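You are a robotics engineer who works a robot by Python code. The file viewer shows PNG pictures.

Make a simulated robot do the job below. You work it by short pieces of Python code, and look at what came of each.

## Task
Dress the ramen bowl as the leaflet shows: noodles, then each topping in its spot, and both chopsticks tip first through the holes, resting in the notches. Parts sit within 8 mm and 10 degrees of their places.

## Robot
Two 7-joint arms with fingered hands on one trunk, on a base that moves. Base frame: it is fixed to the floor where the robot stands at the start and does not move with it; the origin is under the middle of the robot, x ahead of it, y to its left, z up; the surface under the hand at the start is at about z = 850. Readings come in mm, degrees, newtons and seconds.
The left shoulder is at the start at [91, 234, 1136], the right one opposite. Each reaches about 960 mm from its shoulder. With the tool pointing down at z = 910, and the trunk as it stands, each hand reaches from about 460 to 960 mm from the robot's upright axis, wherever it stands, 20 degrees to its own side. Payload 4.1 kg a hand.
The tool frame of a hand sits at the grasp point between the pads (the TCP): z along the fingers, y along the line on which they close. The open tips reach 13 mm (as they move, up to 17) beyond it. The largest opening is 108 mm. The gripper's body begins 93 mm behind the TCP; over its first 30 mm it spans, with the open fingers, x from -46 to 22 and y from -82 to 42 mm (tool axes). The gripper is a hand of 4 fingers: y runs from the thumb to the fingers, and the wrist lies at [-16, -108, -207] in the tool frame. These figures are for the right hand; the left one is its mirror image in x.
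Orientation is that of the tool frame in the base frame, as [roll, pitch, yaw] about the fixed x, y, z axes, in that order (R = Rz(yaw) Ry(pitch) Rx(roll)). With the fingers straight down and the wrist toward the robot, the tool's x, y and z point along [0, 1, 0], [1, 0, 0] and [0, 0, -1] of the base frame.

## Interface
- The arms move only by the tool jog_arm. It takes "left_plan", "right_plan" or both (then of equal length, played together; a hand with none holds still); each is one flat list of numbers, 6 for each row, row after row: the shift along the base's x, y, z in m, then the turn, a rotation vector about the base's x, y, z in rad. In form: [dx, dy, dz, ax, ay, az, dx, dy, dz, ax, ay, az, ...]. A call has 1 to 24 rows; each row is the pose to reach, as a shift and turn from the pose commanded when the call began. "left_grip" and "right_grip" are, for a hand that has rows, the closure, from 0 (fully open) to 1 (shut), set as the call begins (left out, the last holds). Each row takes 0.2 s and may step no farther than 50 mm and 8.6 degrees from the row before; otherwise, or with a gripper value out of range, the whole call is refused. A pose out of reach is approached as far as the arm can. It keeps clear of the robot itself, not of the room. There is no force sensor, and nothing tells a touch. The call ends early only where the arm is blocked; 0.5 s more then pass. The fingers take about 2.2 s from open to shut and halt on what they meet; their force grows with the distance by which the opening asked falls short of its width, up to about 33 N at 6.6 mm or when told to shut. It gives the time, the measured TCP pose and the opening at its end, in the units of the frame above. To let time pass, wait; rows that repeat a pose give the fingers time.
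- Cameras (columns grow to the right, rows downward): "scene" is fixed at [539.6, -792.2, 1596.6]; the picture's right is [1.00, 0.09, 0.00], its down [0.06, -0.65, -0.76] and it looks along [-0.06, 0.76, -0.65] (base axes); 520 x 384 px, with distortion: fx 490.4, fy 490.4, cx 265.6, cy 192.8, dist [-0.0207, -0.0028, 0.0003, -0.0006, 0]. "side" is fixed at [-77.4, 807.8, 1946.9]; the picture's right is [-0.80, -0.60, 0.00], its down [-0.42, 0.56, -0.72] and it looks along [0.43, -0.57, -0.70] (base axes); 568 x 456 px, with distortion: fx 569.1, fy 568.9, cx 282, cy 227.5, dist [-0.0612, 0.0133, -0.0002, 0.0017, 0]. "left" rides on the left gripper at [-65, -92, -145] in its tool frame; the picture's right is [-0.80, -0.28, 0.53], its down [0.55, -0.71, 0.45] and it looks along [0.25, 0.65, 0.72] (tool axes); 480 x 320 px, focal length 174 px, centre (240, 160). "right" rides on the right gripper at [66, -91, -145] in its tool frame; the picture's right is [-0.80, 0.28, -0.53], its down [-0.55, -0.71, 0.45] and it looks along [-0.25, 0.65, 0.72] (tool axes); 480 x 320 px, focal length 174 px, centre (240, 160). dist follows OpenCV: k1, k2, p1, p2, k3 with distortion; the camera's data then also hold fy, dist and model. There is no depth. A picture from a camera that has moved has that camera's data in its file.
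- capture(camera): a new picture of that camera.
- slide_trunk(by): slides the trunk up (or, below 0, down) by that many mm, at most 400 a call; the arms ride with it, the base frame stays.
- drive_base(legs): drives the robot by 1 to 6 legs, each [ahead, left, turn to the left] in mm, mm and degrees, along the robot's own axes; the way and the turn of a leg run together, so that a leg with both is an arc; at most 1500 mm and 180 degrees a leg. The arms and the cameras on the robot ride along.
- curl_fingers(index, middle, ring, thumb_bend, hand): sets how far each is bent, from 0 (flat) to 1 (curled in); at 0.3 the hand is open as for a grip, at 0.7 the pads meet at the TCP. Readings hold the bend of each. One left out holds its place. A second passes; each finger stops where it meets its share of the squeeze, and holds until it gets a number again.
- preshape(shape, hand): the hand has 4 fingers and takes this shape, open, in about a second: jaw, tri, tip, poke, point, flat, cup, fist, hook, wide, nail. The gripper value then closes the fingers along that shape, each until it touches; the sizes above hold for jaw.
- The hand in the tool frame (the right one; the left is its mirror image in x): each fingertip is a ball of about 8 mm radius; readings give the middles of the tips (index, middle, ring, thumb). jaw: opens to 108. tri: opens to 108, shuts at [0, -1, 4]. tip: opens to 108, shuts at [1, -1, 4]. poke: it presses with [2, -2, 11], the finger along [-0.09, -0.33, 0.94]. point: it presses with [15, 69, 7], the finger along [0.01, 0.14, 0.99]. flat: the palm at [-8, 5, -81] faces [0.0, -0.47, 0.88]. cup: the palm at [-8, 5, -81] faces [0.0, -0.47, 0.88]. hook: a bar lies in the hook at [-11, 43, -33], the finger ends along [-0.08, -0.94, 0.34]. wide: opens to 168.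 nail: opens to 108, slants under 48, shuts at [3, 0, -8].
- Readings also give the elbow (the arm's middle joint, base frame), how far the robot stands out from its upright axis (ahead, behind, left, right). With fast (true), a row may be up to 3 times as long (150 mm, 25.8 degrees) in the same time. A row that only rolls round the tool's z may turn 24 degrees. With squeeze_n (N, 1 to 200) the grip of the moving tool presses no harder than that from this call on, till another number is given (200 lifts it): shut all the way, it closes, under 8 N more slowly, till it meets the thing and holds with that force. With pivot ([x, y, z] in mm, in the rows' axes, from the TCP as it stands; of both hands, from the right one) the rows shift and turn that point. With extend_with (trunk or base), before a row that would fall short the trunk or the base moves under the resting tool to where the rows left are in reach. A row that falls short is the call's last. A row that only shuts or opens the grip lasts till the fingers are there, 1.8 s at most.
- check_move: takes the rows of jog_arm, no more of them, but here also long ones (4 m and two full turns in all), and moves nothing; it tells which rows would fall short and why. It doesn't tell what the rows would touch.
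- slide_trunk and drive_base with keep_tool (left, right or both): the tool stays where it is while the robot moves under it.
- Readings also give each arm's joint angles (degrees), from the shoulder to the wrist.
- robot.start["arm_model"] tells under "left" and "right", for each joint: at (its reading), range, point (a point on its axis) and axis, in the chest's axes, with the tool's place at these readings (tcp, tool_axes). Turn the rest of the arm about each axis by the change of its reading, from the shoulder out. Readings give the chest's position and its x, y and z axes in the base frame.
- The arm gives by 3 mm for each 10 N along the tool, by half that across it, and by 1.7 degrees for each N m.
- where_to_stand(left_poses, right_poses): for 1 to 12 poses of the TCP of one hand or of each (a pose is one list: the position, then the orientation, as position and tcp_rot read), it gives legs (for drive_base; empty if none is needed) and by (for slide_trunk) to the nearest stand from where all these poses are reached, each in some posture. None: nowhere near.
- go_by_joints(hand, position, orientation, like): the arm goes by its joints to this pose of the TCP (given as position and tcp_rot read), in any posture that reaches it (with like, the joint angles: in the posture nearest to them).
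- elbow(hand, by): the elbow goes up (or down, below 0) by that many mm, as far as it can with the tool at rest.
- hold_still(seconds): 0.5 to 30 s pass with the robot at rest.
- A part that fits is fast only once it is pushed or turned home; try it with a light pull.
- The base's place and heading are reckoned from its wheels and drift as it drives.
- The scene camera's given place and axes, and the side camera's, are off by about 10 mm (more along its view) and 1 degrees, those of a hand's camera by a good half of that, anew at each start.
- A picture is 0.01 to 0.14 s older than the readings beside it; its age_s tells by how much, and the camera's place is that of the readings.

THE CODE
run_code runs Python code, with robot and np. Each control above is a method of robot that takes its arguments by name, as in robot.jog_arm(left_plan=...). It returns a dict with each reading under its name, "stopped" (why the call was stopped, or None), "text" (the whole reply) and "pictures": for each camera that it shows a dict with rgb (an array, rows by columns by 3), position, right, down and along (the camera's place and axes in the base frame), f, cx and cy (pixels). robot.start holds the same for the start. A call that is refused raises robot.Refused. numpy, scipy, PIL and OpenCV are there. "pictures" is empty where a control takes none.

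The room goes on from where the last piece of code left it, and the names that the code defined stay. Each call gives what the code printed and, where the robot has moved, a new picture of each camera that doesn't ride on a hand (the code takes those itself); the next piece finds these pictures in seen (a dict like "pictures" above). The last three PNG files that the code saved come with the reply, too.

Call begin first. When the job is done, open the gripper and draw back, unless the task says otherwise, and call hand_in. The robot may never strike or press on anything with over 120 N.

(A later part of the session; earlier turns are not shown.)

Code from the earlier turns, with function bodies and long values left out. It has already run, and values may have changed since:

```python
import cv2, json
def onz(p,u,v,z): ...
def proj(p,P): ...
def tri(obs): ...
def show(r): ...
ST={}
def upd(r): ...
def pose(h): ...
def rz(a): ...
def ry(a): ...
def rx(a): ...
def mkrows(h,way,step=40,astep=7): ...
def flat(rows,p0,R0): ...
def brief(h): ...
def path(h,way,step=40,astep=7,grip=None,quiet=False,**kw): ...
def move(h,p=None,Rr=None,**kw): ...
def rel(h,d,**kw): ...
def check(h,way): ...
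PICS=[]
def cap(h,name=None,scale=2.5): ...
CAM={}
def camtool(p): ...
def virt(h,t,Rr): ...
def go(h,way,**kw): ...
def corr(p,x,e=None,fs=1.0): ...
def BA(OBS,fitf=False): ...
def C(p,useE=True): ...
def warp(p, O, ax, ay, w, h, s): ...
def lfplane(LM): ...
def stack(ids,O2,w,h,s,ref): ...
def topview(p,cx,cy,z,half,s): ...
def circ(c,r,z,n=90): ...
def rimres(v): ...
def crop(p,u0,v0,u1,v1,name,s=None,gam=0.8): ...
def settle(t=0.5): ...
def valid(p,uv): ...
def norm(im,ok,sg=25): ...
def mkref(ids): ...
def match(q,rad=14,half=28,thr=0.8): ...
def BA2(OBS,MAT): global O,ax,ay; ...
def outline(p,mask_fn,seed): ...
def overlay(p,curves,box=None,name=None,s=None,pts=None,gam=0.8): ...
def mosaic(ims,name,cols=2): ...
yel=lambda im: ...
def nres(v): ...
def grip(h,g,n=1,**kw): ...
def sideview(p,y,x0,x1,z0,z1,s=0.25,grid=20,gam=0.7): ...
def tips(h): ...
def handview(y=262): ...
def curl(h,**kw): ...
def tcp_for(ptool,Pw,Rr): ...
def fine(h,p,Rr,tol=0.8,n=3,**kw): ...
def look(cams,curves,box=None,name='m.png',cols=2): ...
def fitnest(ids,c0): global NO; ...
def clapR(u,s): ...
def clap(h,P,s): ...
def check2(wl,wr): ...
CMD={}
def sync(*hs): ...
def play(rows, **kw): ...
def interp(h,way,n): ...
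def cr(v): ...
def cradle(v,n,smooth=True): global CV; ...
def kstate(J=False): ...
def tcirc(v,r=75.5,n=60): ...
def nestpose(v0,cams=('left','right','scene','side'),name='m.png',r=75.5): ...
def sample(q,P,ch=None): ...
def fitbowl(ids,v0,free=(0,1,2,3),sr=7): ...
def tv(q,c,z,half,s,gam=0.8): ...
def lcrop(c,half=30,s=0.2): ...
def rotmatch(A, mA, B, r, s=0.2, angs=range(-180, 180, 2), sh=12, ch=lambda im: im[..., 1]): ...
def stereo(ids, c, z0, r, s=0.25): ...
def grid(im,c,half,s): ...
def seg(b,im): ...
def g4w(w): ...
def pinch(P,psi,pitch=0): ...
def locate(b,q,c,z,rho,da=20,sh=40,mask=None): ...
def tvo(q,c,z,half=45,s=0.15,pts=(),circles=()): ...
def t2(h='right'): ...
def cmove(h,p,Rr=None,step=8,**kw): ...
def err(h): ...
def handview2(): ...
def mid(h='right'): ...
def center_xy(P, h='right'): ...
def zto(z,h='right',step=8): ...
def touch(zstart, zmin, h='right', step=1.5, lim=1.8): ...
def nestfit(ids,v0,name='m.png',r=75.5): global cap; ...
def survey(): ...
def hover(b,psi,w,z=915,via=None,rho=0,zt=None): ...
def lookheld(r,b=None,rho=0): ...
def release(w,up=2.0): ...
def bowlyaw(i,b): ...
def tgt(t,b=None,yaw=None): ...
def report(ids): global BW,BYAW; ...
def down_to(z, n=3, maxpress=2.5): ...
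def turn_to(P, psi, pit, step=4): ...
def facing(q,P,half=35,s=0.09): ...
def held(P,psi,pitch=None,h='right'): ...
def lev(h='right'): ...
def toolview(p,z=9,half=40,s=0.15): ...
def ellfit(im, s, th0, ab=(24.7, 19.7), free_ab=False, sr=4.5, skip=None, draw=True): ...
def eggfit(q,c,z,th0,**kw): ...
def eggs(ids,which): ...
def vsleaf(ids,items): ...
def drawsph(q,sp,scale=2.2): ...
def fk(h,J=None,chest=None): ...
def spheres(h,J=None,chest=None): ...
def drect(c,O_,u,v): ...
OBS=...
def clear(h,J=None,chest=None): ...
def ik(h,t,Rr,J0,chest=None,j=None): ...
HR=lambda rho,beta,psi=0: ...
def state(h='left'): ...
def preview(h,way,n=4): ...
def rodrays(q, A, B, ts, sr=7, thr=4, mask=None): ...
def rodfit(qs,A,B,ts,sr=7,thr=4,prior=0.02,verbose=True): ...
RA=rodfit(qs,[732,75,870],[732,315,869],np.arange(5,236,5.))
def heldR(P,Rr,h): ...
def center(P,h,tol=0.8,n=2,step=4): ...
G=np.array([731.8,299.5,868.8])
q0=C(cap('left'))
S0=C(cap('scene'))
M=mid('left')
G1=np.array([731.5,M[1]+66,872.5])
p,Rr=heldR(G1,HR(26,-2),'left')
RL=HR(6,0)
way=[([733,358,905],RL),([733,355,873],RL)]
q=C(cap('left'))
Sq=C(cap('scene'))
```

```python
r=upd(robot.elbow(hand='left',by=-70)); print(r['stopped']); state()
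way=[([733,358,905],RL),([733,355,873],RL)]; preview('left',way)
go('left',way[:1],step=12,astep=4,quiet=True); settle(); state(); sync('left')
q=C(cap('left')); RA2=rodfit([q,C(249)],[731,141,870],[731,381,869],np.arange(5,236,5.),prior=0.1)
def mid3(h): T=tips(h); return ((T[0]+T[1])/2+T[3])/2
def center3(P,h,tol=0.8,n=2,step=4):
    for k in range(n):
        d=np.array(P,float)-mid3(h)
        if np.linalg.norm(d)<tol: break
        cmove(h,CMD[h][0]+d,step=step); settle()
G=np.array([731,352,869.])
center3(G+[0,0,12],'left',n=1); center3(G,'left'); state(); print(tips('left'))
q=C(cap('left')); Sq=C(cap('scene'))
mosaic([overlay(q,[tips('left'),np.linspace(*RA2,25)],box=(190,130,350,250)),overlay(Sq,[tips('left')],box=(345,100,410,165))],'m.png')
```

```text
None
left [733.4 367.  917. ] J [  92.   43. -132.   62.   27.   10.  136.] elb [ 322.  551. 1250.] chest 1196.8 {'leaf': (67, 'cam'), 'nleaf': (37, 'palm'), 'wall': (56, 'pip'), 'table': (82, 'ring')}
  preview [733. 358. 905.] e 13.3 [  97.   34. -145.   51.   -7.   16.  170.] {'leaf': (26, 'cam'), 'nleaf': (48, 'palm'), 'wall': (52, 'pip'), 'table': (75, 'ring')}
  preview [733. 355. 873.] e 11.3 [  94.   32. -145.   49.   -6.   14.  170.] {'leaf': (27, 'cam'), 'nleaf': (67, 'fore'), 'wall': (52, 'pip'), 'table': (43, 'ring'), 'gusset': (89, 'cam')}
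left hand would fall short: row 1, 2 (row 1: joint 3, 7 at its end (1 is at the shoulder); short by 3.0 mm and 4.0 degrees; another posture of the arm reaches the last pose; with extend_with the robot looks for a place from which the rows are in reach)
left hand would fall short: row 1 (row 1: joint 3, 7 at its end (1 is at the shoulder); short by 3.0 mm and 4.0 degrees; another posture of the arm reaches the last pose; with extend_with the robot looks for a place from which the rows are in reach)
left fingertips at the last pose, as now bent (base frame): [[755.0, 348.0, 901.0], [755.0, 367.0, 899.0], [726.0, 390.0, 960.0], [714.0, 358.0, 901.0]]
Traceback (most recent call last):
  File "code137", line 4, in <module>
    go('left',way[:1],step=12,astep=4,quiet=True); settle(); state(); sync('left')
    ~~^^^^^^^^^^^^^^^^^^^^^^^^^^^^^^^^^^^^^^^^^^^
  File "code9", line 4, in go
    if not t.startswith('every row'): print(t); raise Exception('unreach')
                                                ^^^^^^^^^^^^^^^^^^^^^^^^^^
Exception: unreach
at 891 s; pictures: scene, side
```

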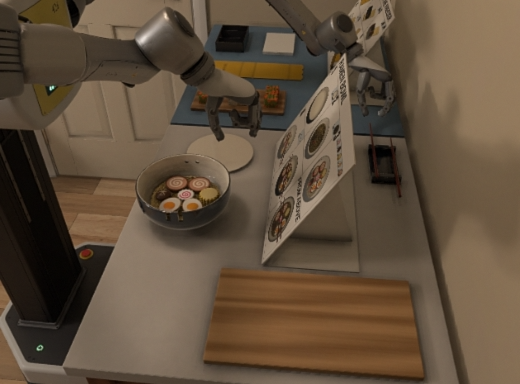

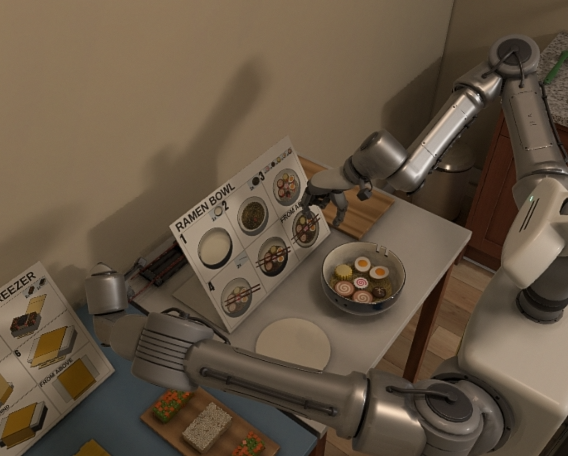

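```python
way=[([700,375,975],HR(26,-2)),([540,420,1060],HR(22,0))]; preview('left',way)
go('left',way[:1],step=25,quiet=True); state()
go('left',way[1:],step=25,quiet=True); settle(); state()
preview('left',[([640,380,1000],HR(15,0)),([733,358,905],RL),([733,355,873],RL)])
```

```text
preview [700. 375. 975.] e 0.0 [ 100.   50. -135.   74.   25.    8.  138.] {'leaf': (68, 'cam'), 'nleaf': (38, 'palm'), 'wall': (62, 'pip')}
  preview [ 540.  420. 1060.] e 14.6 [ 119.   72. -145.  102.  -17.    7.  170.] {'nleaf': (63, 'palm')}
every row is in reach
left [699.3 374.8 974.6] J [ 101.   50. -135.   76.   25.    7.  138.] elb [ 300.  578. 1317.] chest 1196.8 {'leaf': (82, 'cam'), 'nleaf': (48, 'palm')}
left [ 542.7  420.1 1060.4] J [ 126.   70. -148.  115.   46.   -9.  112.] elb [ 175.  651. 1431.] chest 1194.3 {}
  preview [ 640.  380. 1000.] e 0.0 [ 115.   51. -144.   96.   54.   -8.  110.] {}
  preview [733. 358. 905.] e 0.0 [ 101.   31. -139.   67.   94.  -14.   72.] {'leaf': (13, 'cam'), 'nleaf': (76, 'palm'), 'wall': (53, 'pip'), 'table': (77, 'ring')}
  preview [733. 355. 873.] e 0.0 [  99.   29. -142.   65.   90.  -11.   77.] {'leaf': (20, 'cam'), 'nleaf': (83, 'palm'), 'wall': (53, 'pip'), 'table': (45, 'ring'), 'gusset': (78, 'cam')}
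every row is in reach
at 896 s; pictures: scene, side
```

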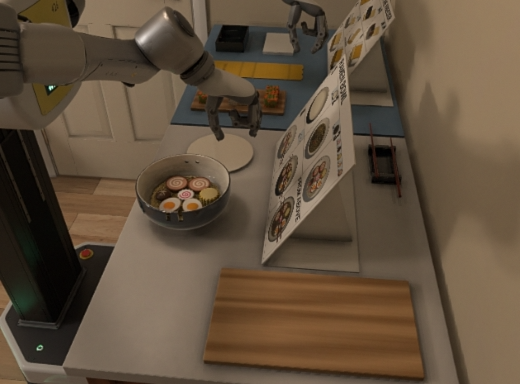

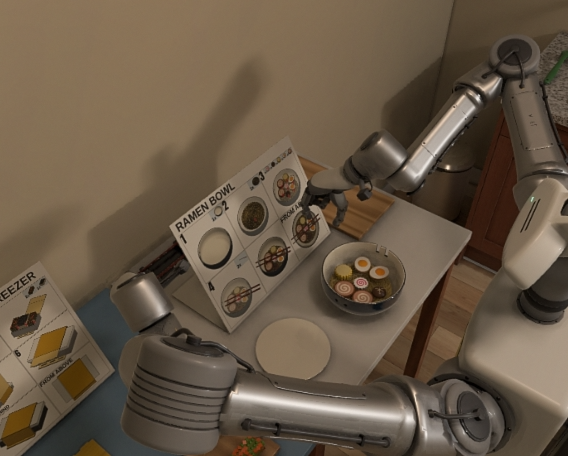

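```python
r=upd(robot.elbow(hand='left',by=-80)); print(r['stopped']); state()
RL=HR(7,0)
way=[([640,410,1000],HR(15,0)),([728,390,915],RL),([733,360,900],RL),([733,356,873],RL)]
preview('left',way)
```

```text
None
left [ 543.2  419.6 1059.5] J [ 102.   80. -111.  118.   67.  -30.   84.] elb [ 168.  707. 1352.] chest 1197.2 {}
  preview [ 640.  410. 1000.] e 0.0 [  98.   62. -112.   97.   69.  -28.   78.] {'nleaf': (65, 'ring')}
  preview [728. 390. 915.] e 0.0 [  91.   43. -113.   70.   78.  -28.   66.] {'leaf': (41, 'cam'), 'nleaf': (48, 'palm'), 'wall': (58, 'pip'), 'table': (86, 'ring')}
  preview [733. 360. 900.] e 0.0 [  90.   39. -113.   67.   76.  -28.   69.] {'leaf': (22, 'cam'), 'nleaf': (57, 'palm'), 'wall': (53, 'pip'), 'table': (71, 'ring')}
  preview [733. 356. 873.] e 0.0 [  87.   37. -114.   65.   74.  -27.   70.] {'leaf': (24, 'cam'), 'nleaf': (79, 'palm'), 'wall': (53, 'pip'), 'table': (44, 'ring'), 'gusset': (82, 'cam')}
every row is in reach
at 897 s; pictures: scene, side
```

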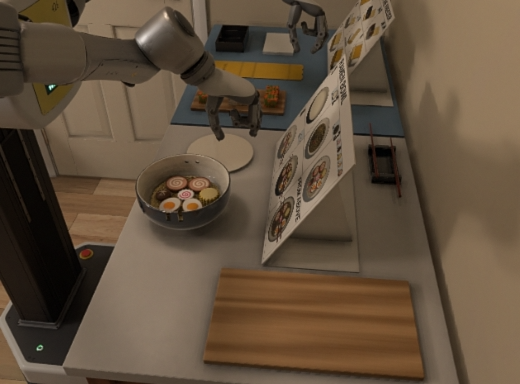

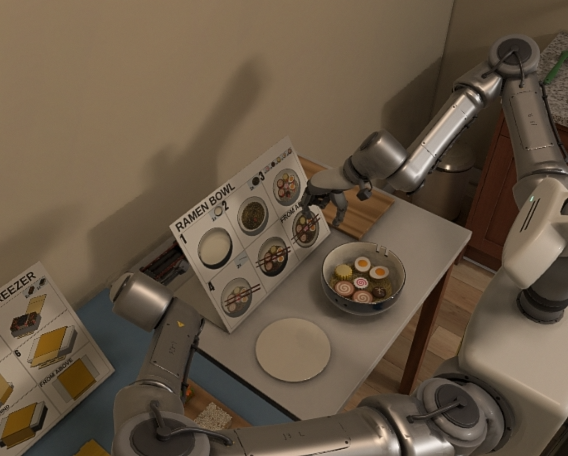

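```python
def steps(h,way,lim=12,**kw):
    for w in way:
        go(h,[w],quiet=True,**kw); state(h)
        c=clear(h)
        if min(c[k][0] for k in('leaf','nleaf','wall'))<lim or ST['stopped']: raise Exception('tight')
steps('left',way[:3],step=20,astep=4); settle(); sync('left')
q=C(cap('left')); RA2=rodfit([q,C(249)],[731,141,870],[731,381,869],np.arange(5,236,5.),prior=0.1)
def mid3(h): T=tips(h); return ((T[0]+T[1])/2+T[3])/2
def center3(P,h,tol=0.8,n=2,step=4):
    for k in range(n):
        d=np.array(P,float)-mid3(h)
        if np.linalg.norm(d)<tol: break
        cmove(h,CMD[h][0]+d,step=step); settle()
G=np.array([730.5,354,869.])
center3(G+[0,0,12],'left',n=1); center3(G,'left'); state(); print(tips('left'))
q=C(cap('left')); Sq=C(cap('scene'))
mosaic([overlay(q,[tips('left'),np.linspace(*RA2,25)],box=(190,130,350,250)),overlay(Sq,[tips('left')],box=(345,100,410,165))],'m.png')
```

```text
left [640.3 407.8 999.3] J [  97.   64. -110.   98.   68.  -30.   78.] elb [ 252.  648. 1314.] chest 1196.7 {'nleaf': (69, 'ring')}
left [727.1 390.5 916.7] J [  90.   44. -112.   72.   75.  -29.   67.] elb [ 319.  558. 1253.] chest 1196.9 {'leaf': (39, 'cam'), 'nleaf': (51, 'palm'), 'wall': (63, 'pip')}
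left [732.  361.4 898.5] J [  89.   40. -112.   69.   74.  -29.   70.] elb [ 333.  530. 1241.] chest 1199.2 {'leaf': (20, 'cam'), 'nleaf': (77, 'palm'), 'wall': (57, 'pip'), 'table': (75, 'ring')}
pic 251 left
rod [719.1 141.  898.1] [710.8 381.1 915.4] [(37, -0.0), (37, -0.01)]
left [731.1 353.  872.4] J [  87.   38. -112.   68.   70.  -28.   72.] elb [ 333.  527. 1219.] chest 1199.2 {'leaf': (26, 'cam'), 'nleaf': (83, 'palm'), 'wall': (58, 'pip'), 'table': (47, 'ring'), 'gusset': (82, 'cam')}
[[750.662 343.936 869.757]
 [750.325 361.75  867.943]
 [723.622 387.3   927.5  ]
 [710.297 353.922 868.703]]
pic 252 left
pic 253 scene
at 906 s; pictures: scene, side, m.png
```

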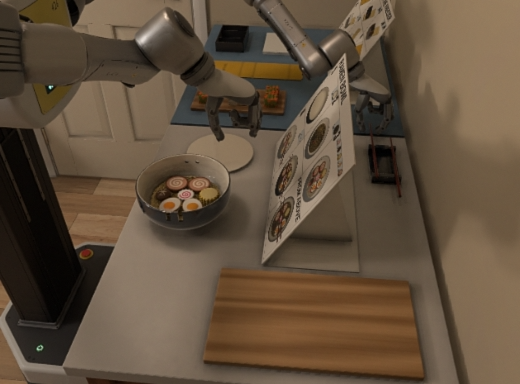

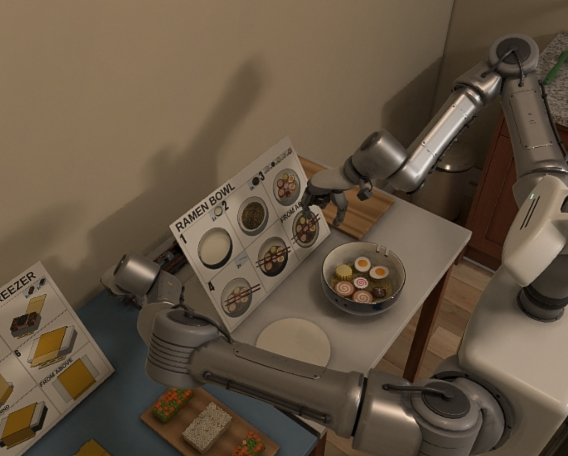

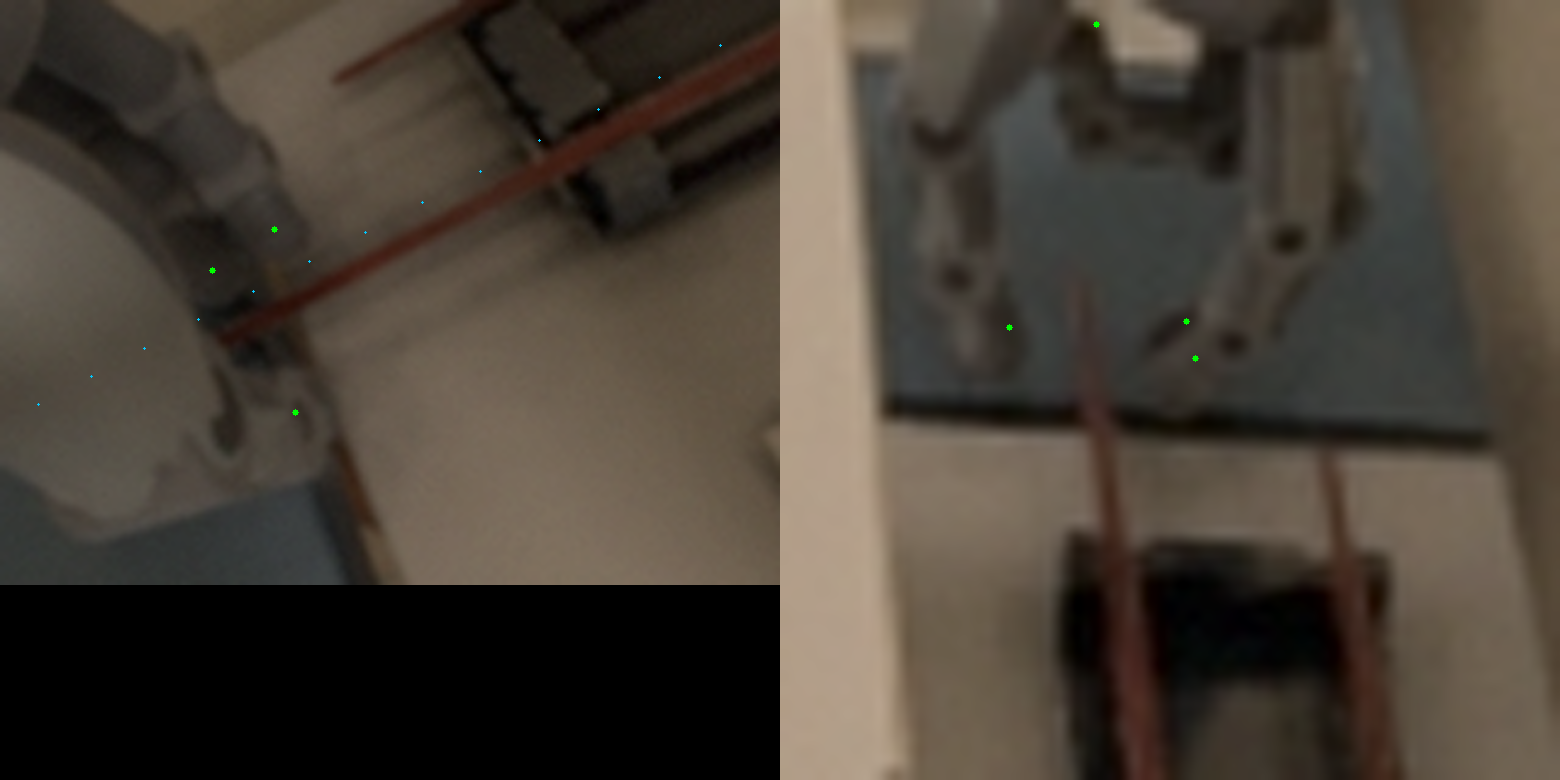

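```python
grip('left',g4w(12),2); settle(); center3(G,'left',n=1); print(tips('left'))
grip('left',1.0,1,squeeze_n=12); settle(0.7); print(ST['left_width'],tips('left'))
q0=C(cap('left')); S0=C(cap('scene'))
cmove('left',CMD['left'][0]+[0,0,12],step=2); settle(1.5); print(ST['left_width'],tips('left'))
q=C(cap('left')); Sq=C(cap('scene'))
mosaic([overlay(x,[tips('left')],box=(200,60,460,250)) for x in(q0,q)]+[overlay(x,[tips('left')],box=(345,100,425,205),s=7) for x in(S0,Sq)],'m.png')
```

```text
left grip 0.8648648648648649 w 13.2 [0.64, 0.64, 0.95, 0.65] [[-9.7, 15.3, 4.2], [9.7, 14.6, 5.0], [26.6, -8.2, -59.9], [-0.3, -15.9, 3.2]] 
[[745.057 344.899 869.505]
 [744.423 364.053 866.314]
 [722.124 389.946 927.129]
 [713.892 354.466 869.389]]
left grip 1.0 w 1.9 [0.7, 0.71, 0.99, 0.69] [[-9.7, 7.5, 3.4], [9.6, 5.2, 3.3], [27.7, -7.2, -65.5], [-1.4, -8.6, 3.2]] 
1.0 [[737.377 345.139 870.212]
 [737.106 363.35  866.735]
 [725.684 390.504 938.955]
 [721.893 354.324 869.3  ]]
pic 254 left
pic 255 scene
1.8 [[737.277 346.807 881.072]
 [736.508 364.571 878.861]
 [725.784 391.104 950.955]
 [720.592 354.319 881.278]]
pic 256 left
pic 257 scene
at 914 s; pictures: scene, side, m.png
```

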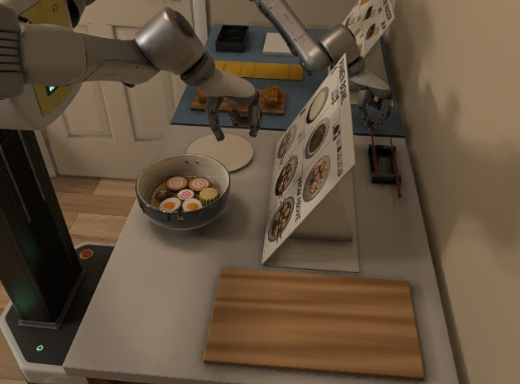

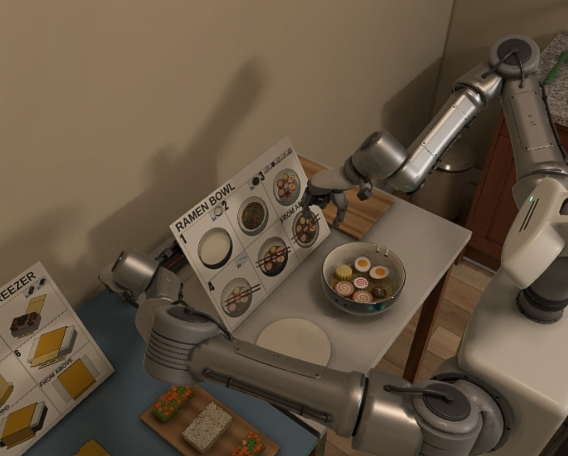

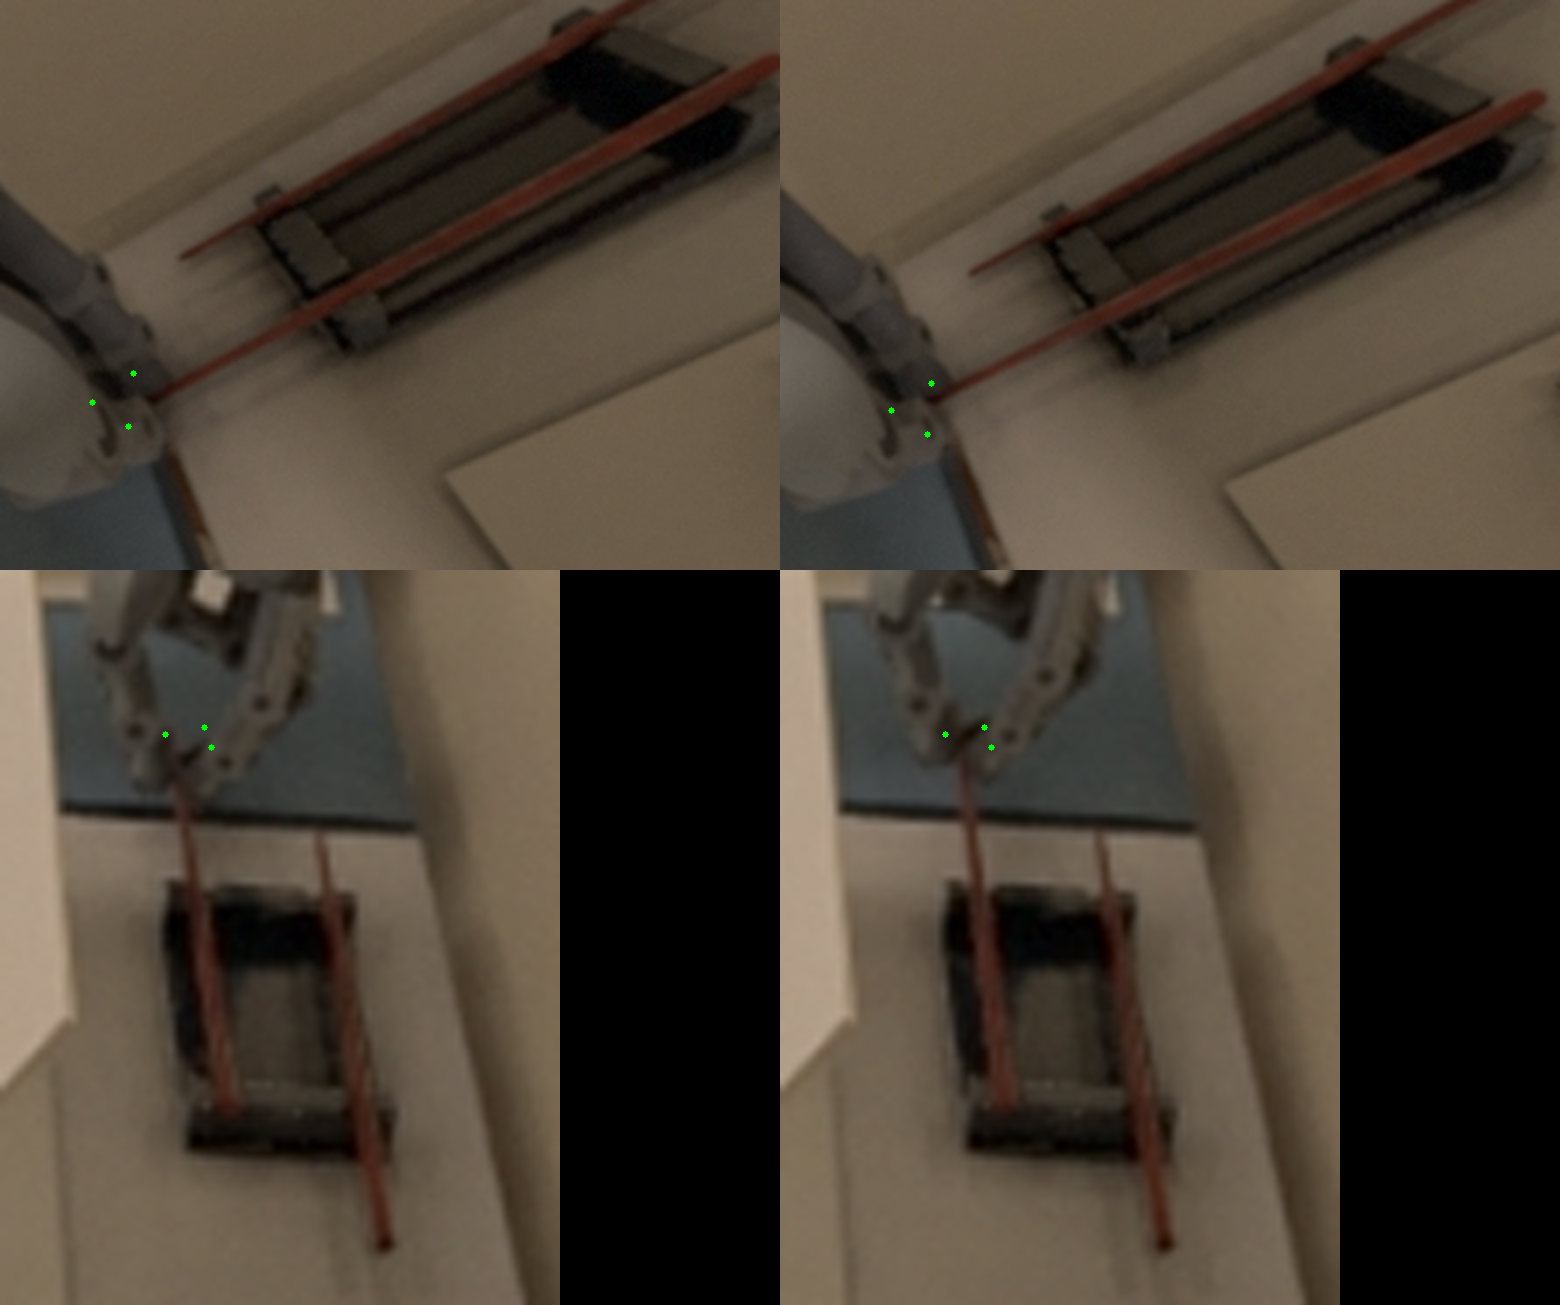

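```python
center3([730.5,354.5,869.3],'left',n=1,step=3)
grip('left',g4w(22),3,squeeze_n=200); settle()
cmove('left',CMD['left'][0]+[0,20,40],step=8); settle(); state()
Jc=np.array(ST['left_joint angles']); ch=[*ST['chest position'],0]
for x,y,rho,beta,psi in [(731,256,30,0,0),(731,256,30,8,0),(731,256,30,0,-8),(731,256,33,-8,-8),(780,256,30,0,0),(780,256,30,-10,0),(731,294,28,0,0)]:
    for ez in(1130,1190,1240):
        J,e=ik('left',np.array([x,y+2,872.]),HR(rho,beta,psi),Jc,ch,ez); sp=spheres('left',J,ch); c=clear('left',J,ch)
        d={}
        for cc,r_,n in sp: d[n]=min(d.get(n,999),round(drect(cc,*OBS['leaf'])-r_))
        print((x,y,rho,beta,psi),'e',round(e,1),J.round(0),'elbz',fk('left',J,ch)[0][3][2].round(0),{k:v for k,v in d.items() if v<45},c['wall'][0])
q=C(cap('left')); Sq=C(cap('scene'))
mosaic([overlay(q,[tips('left')],box=(200,60,460,250)),overlay(Sq,[tips('left')],box=(345,100,425,205),s=7)],'m.png')
```

```text
left grip 0.7747747747747747 w 26.8 [0.61, 0.61, 0.95, 0.59] [[-9.2, 18.7, 4.1], [9.8, 20.6, 4.1], [27.5, -7.9, -59.9], [0.9, -20.9, 3.3]] 
left [731.6 375.6 913.3] J [  92.   42. -113.   71.   77.  -28.   68.] elb [ 324.  538. 1250.] chest 1192.9 {'leaf': (27, 'cam'), 'nleaf': (65, 'palm'), 'wall': (59, 'pip'), 'table': (88, 'ring')}
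(731, 256, 30, 0, 0) e 0.0 [ 73.  34. -83.  62.  73. -27.  63.] elbz 1130.0 {'fore': 6, 'wrist': 27, 'cam': 19} 55
(731, 256, 30, 0, 0) e 0.0 [  84.   33. -109.   63.   86.  -13.   71.] elbz 1190.0 {'fore': 13, 'wrist': 29, 'cam': 19} 55
(731, 256, 30, 0, 0) e 0.0 [  94.   25. -128.   53.  158.  -10.   17.] elbz 1235.0 {'fore': -13, 'wrist': 21, 'cam': 19} 55
(731, 256, 30, 8, 0) e 0.0 [ 74.  29. -76.  52.  87. -38.  47.] elbz 1130.0 {'fore': -6, 'wrist': 26, 'cam': 34} 51
(731, 256, 30, 8, 0) e 0.0 [  85.   28. -104.   50.  118.  -26.   40.] elbz 1190.0 {'fore': -9, 'wrist': 25, 'cam': 34} 51
(731, 256, 30, 8, 0) e 0.2 [  92.   21. -126.   40.  162.  -25.   16.] elbz 1214.0 {'fore': -10, 'wrist': 25, 'cam': 34} 51
(731, 256, 30, 0, -8) e 0.0 [ 73.  32. -78.  55.  92. -30.  35.] elbz 1130.0 {'fore': 8, 'wrist': 40, 'cam': 22} 52
(731, 256, 30, 0, -8) e 0.0 [  85.   30. -104.   51.  129.  -20.   21.] elbz 1190.0 {'fore': 4, 'wrist': 39, 'cam': 22} 52
(731, 256, 30, 0, -8) e 0.2 [  90.   25. -118.   43.  162.  -21.   -0.] elbz 1209.0 {'fore': 6, 'wrist': 40, 'cam': 22} 52
(731, 256, 33, -8, -8) e 0.0 [ 72.  35. -85.  62.  88. -16.  42.] elbz 1130.0 {'fore': 24, 'cam': 16} 57
(731, 256, 33, -8, -8) e 0.0 [  84.   33. -105.   58.  133.   -8.   15.] elbz 1190.0 {'fore': 17, 'cam': 16} 57
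(731, 256, 33, -8, -8) e 0.2 [  87.   31. -110.   51.  162.  -11.   -9.] elbz 1202.0 {'fore': 22, 'cam': 16} 57
(780, 256, 30, 0, 0) e 0.0 [ 77.  15. -71.  21. 103. -35.  18.] elbz 1129.0 {'fore': -6, 'wrist': 39} 6
(780, 256, 30, 0, 0) e 1.0 [ 80.  16. -87.  22. 118. -32.  18.] elbz 1139.0 {'fore': -6, 'wrist': 38} 7
(780, 256, 30, 0, 0) e 1.6 [ 81.  17. -92.  23. 123. -30.  18.] elbz 1143.0 {'fore': -6, 'wrist': 38} 7
(780, 256, 30, -10, 0) e 0.0 [ 76.  28. -93.  49.  76. -12.  61.] elbz 1130.0 {'fore': 9, 'wrist': 36} 12
(780, 256, 30, -10, 0) e 0.0 [  89.   21. -137.   49.  101.    9.   75.] elbz 1190.0 {'fore': 22, 'wrist': 41} 12
(780, 256, 30, -10, 0) e 0.3 [  91.   19. -145.   49.  105.   13.   80.] elbz 1195.0 {'fore': 26, 'wrist': 42} 13
(731, 294, 28, 0, 0) e 0.0 [ 71.  37. -81.  63.  74. -29.  58.] elbz 1130.0 {'fore': 34, 'cam': 26} 55
(731, 294, 28, 0, 0) e 0.0 [  83.   37. -106.   64.   88.  -15.   64.] elbz 1190.0 {'fore': 39, 'cam': 26} 55
(731, 294, 28, 0, 0) e 0.0 [  94.   28. -128.   54.  156.  -10.   16.] elbz 1239.0 {'fore': 18, 'cam': 26} 55
pic 258 left
pic 259 scene
at 920 s; pictures: scene, side, m.png
```

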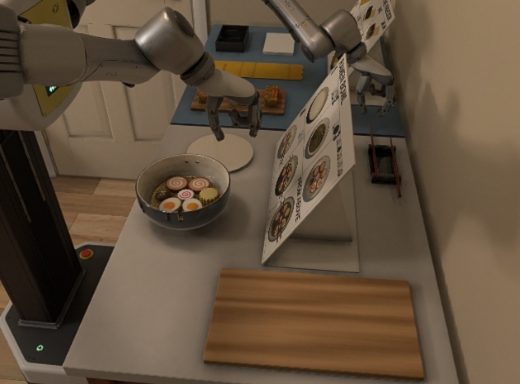

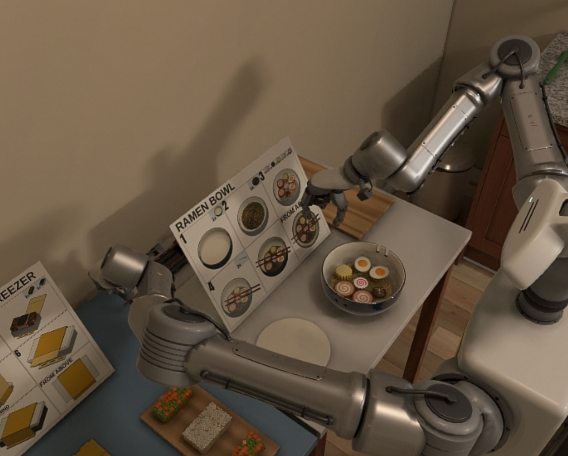

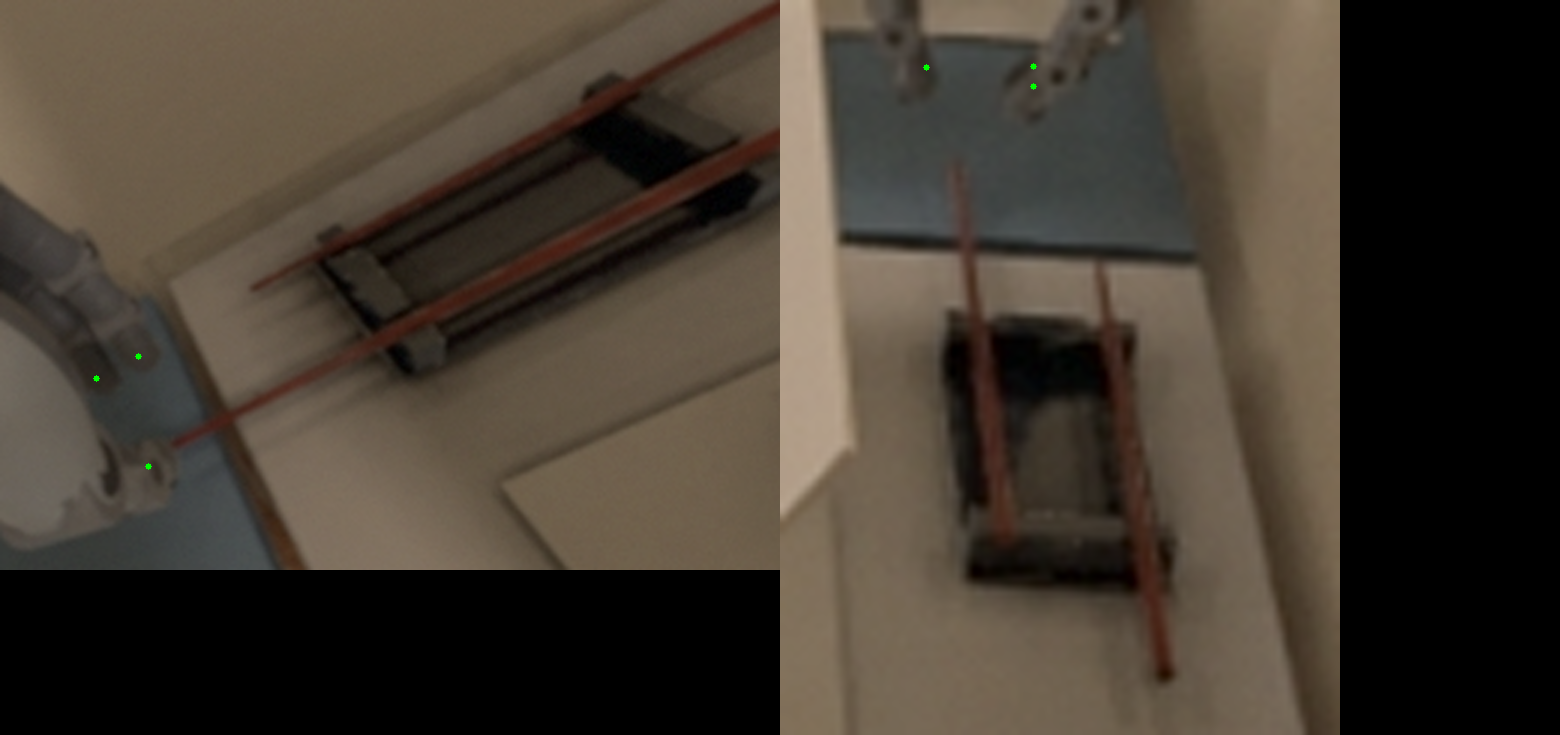

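```python
upd(robot.preshape(shape='tip',hand='left')); grip('left',g4w(20),4); settle()
RL=HR(36,-5,-3); G=np.array([731,255,870.])
way=[([731,340,915],HR(22,3)),([731,300,908],HR(34,0,-2)),heldR(G+[0,4,24],RL,'left'),heldR(G,RL,'left')]
preview('left',way)
```

```text
left grip 0.7927927927927928 w 21.2 [0.62, 0.93, 0.95, 0.62] [[0.5, 18.0, 4.2], [8.5, -3.5, -51.0], [27.5, -7.9, -59.9], [0.3, -20.1, 2.8]] 
  preview [731. 340. 915.] e 0.0 [  86.   41. -102.   65.   96.  -27.   52.] {'leaf': (30, 'cam'), 'nleaf': (65, 'palm'), 'wall': (53, 'pip'), 'table': (75, 'ring')}
  preview [731. 300. 908.] e 0.0 [ 81.  41. -93.  64. 101. -20.  46.] {'leaf': (31, 'cam'), 'nleaf': (64, 'wrist'), 'wall': (53, 'pip'), 'table': (61, 'ring')}
  preview [732. 261. 897.] e 0.0 [  81.   38. -100.   66.   86.   -9.   63.] {'leaf': (8, 'cam'), 'nleaf': (68, 'wrist'), 'wall': (54, 'pip'), 'table': (51, 'ring'), 'gusset': (78, 'cam')}
  preview [732. 257. 873.] e 0.0 [  79.   36. -100.   63.   86.   -8.   61.] {'leaf': (10, 'cam'), 'nleaf': (77, 'wrist'), 'wall': (55, 'pip'), 'table': (27, 'ring'), 'food': (89, 'wrist'), 'gusset': (67, 'cam')}
every row is in reach
at 925 s; pictures: scene, side
```

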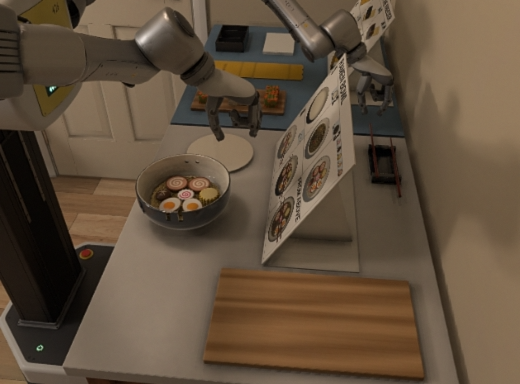

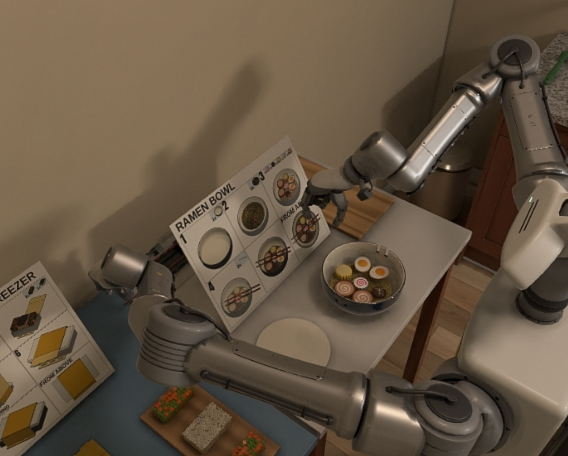

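```python
def camzoom(q,t,Rr,h,half=22):
    c,M=CAM[h]; pc=t+Rr.apply(c); u=proj(q,pc)[0]; sc=14
    im=crop(q,u[0]-half,u[1]-half,u[0]+half,u[1]+half,None,sc); o=np.array([int(u[0]-half),int(u[1]-half)])
    d=(pc-q['position'])@q['along']; cv2.circle(im,tuple(((u-o)*sc).astype(int)),int(25*q['f']/d*sc),(0,255,0),1)
    e=proj(q,pc+Rr.apply(M[:,2])*30)[0]; cv2.line(im,tuple(((u-o)*sc).astype(int)),tuple(((e-o)*sc).astype(int)),(255,0,0),1); return im
ims=[camzoom(C(231),*PICS[232]['tcp'],'left'),camzoom(C(231),*PICS[233]['tcp'],'right'),camzoom(C(237),*PICS[236]['tcp'],'left'),camzoom(C(183),*PICS[182]['tcp'],'right',30)]
mosaic(ims,'m.png',2)
```

```text
at 925 s; pictures: m.png
```

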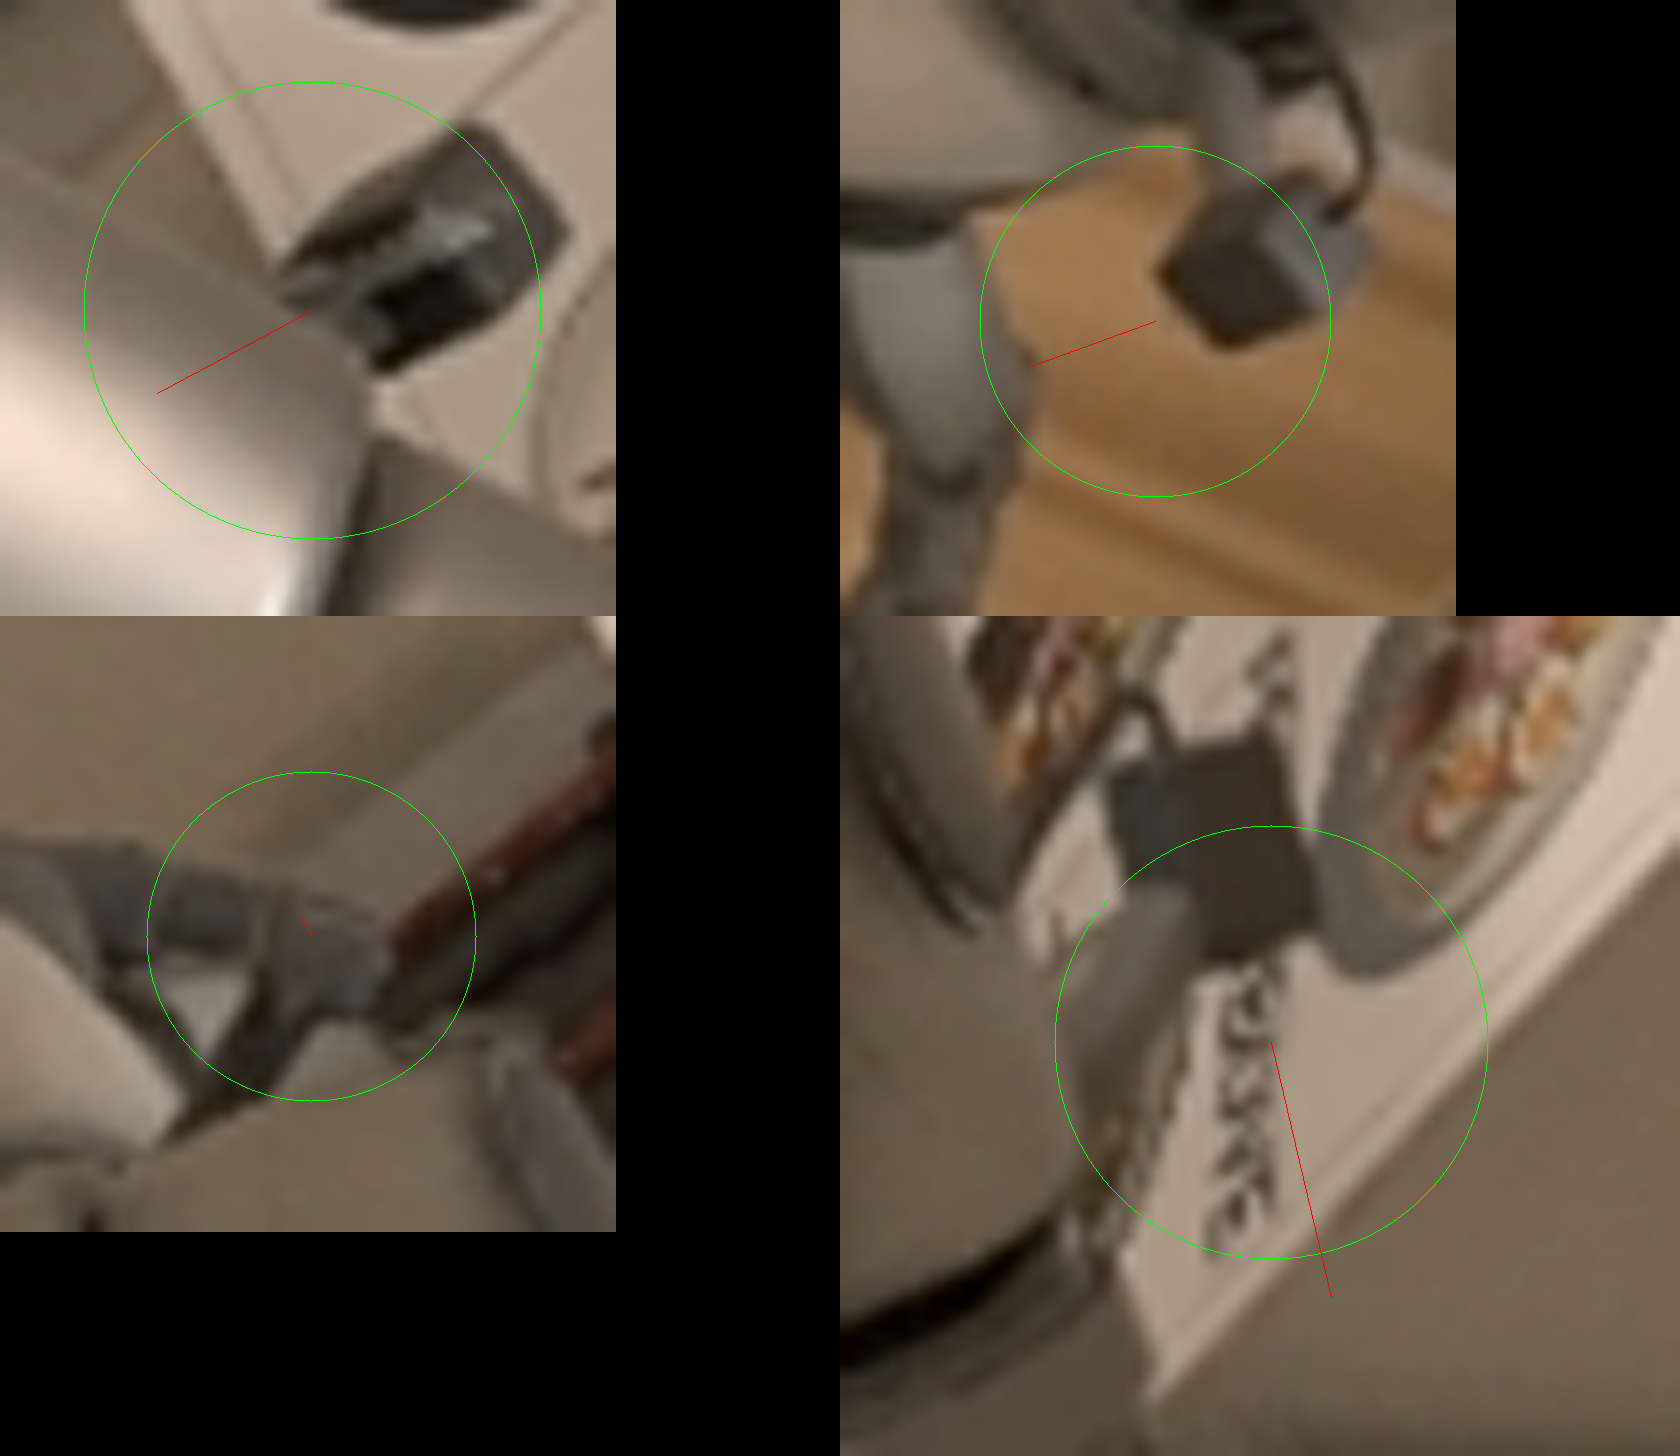

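```python
_sp0=spheres
def spheres(h,J=None,chest=None):
    out=[x for x in _sp0(h,J,chest) if x[2]!='cam']; P,A,t,Rm=fk(h,J,chest); t=t+ (np.array([5,0,-1.]) if chest is None or True else 0)
    c,M=CAM[h]; pc=c-19*M[:,2]; sg=1 if h=='left' else -1
    out+=[(t+Rm@pc,18,'cam'),(t+Rm@(pc*.6+.4*np.array([sg*16,-75,-165.])),14,'stalk')]
    return out
a=PICS[229]['rgb'].astype(float); b=cap('scene')['rgb'].astype(float)
print('leaflet shift',cv2.phaseCorrelate(a[170:268,262:360].mean(2),b[170:268,262:360].mean(2)))
print(fk('left')[2],pose('left')[0])
Jc=np.array(ST['left_joint angles']); ch=[*ST['chest position'],0]
for x,y,rho,beta,psi in [(731,256,37,0,-3),(731,256,37,4,-3),(731,256,37,4,-8),(731,256,40,2,-5),(731,294,36,2,0),(780,256,37,-6,-3),(780,294,36,-6,0)]:
    for ez in(1150,1210):
        J,e=ik('left',np.array([x-4,y+2,873.]),HR(rho,beta,psi),Jc,ch,ez); sp=spheres('left',J,ch); c=clear('left',J,ch)
        d={}
        for cc,r_,n in sp: d[n]=min(d.get(n,999),round(drect(cc,*OBS['leaf'])-r_))
        print((x,y,rho,beta,psi),'e',round(e,1),J.round(0),'elbz',fk('left',J,ch)[0][3][2].round(0),{k:v for k,v in d.items() if v<45},c['wall'][0])
```

```text
pic 260 scene
leaflet shift ((0.021915706051295558, 0.1720664519290196), 0.8671295847018211)
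[727.097 373.656 916.705] [731.6 375.6 913.2]
(731, 256, 37, 0, -3) e 0.0 [ 76.  35. -89.  60.  99. -19.  44.] elbz 1150.0 {'fore': 21, 'cam': 20} 58
(731, 256, 37, 0, -3) e 0.0 [  88.   29. -114.   49.  162.  -16.    3.] elbz 1207.0 {'fore': 20, 'cam': 20} 58
(731, 256, 37, 4, -3) e 0.0 [ 76.  33. -86.  55. 107. -26.  38.] elbz 1150.0 {'fore': 18, 'cam': 25} 56
(731, 256, 37, 4, -3) e 0.0 [  88.   27. -115.   44.  162.  -22.    6.] elbz 1203.0 {'fore': 19, 'cam': 25} 56
(731, 256, 37, 4, -8) e 0.0 [ 77.  30. -84.  46. 121. -32.  18.] elbz 1150.0 {'fore': 26, 'cam': 33} 53
(731, 256, 37, 4, -8) e 0.2 [  86.   25. -109.   36.  162.  -31.   -2.] elbz 1184.0 {'fore': 32, 'cam': 32} 54
(731, 256, 40, 2, -5) e 0.0 [ 77.  33. -87.  52. 120. -24.  24.] elbz 1150.0 {'fore': 30, 'cam': 32} 56
(731, 256, 40, 2, -5) e 0.1 [  85.   29. -108.   43.  162.  -24.   -0.] elbz 1188.0 {'fore': 36, 'cam': 32} 56
(731, 294, 36, 2, 0) e 0.0 [ 75.  38. -87.  61.  96. -22.  48.] elbz 1150.0 {'cam': 43} 58
(731, 294, 36, 2, 0) e 0.0 [  87.   34. -112.   55.  146.  -15.   18.] elbz 1210.0 {'fore': 44, 'cam': 43} 58
(780, 256, 37, -6, -3) e 0.1 [ 80.  20. -92.  23. 147. -27.  -5.] elbz 1141.0 {'fore': 31} 12
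(780, 256, 37, -6, -3) e 0.7 [ 80.  20. -95.  23. 150. -27.  -5.] elbz 1143.0 {'fore': 31} 12
(780, 294, 36, -6, 0) e 0.0 [ 79.  28. -93.  38. 132. -19.  11.] elbz 1150.0 {} 13
(780, 294, 36, -6, 0) e 0.3 [  83.   24. -106.   30.  162.  -22.   -6.] elbz 1162.0 {} 14
at 925 s; pictures: none, as the robot has not moved
```

```python
RL=HR(38,3,-5); G=np.array([731,253,870.])
way=[([731,340,915],HR(22,3)),([731,300,910],HR(35,3,-3)),heldR(G+[0,6,24],RL,'left')]
preview('left',way+[heldR(G,RL,'left')])
steps('left',way,step=12,astep=4,lim=14); settle(); sync('left')
center(G+[0,1,10],'left',n=1); state(); center(G,'left'); state(); print(t2('left'))
q=C(cap('left')); Sq=C(cap('scene'))
mosaic([overlay(q,[tips('left')],box=(190,130,350,250)),overlay(Sq,[tips('left')],box=(350,115,415,185))],'m.png')
```

```text
preview [731. 340. 915.] e 0.0 [  86.   41. -102.   65.   96.  -27.   52.] {'leaf': (31, 'cam'), 'nleaf': (65, 'palm'), 'wall': (53, 'pip'), 'table': (75, 'ring')}
  preview [731. 300. 910.] e 0.0 [ 79.  39. -87.  59. 108. -28.  37.] {'leaf': (39, 'cam'), 'nleaf': (55, 'wrist'), 'wall': (52, 'pip'), 'table': (60, 'ring')}
  preview [732. 261. 897.] e 0.0 [ 77.  34. -82.  54. 110. -29.  31.] {'leaf': (25, 'cam'), 'nleaf': (56, 'wrist'), 'wall': (50, 'pip'), 'table': (45, 'ring')}
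  preview [732. 255. 873.] e 0.0 [ 75.  31. -81.  50. 110. -28.  29.] {'leaf': (21, 'fore'), 'nleaf': (60, 'wrist'), 'wall': (50, 'pip'), 'table': (21, 'ring')}
every row is in reach
left [732.  340.1 915.9] J [  87.   42. -104.   67.   93.  -26.   56.] elb [ 327.  547. 1226.] chest 1192.9 {'leaf': (35, 'cam'), 'nleaf': (72, 'palm'), 'wall': (57, 'pip'), 'table': (80, 'ring')}
left [731.  298.6 907.9] J [ 80.  40. -90.  62. 107. -25.  40.] elb [ 326.  544. 1186.] chest 1193.2 {'leaf': (43, 'cam'), 'nleaf': (58, 'wrist'), 'wall': (55, 'pip'), 'table': (63, 'ring')}
left [732.  261.3 895.9] J [ 78.  35. -84.  56. 110. -28.  33.] elb [ 334.  517. 1163.] chest 1193.2 {'leaf': (24, 'cam'), 'nleaf': (63, 'wrist'), 'wall': (53, 'pip'), 'table': (49, 'ring')}
left [732.  255.5 884.3] J [ 77.  34. -84.  55. 109. -27.  32.] elb [ 334.  511. 1154.] chest 1193.2 {'leaf': (25, 'cam'), 'nleaf': (62, 'wrist'), 'wall': (52, 'pip'), 'table': (36, 'ring')}
left [733.4 255.1 873.8] J [ 76.  33. -82.  53. 109. -27.  31.] elb [ 332.  508. 1145.] chest 1193.2 {'leaf': (22, 'fore'), 'nleaf': (61, 'wrist'), 'wall': (52, 'pip'), 'table': (25, 'ring')}
[[750.894 251.294 869.177]
 [713.146 255.456 872.547]]
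pic 261 left
pic 262 scene
at 934 s; pictures: scene, side, m.png
```

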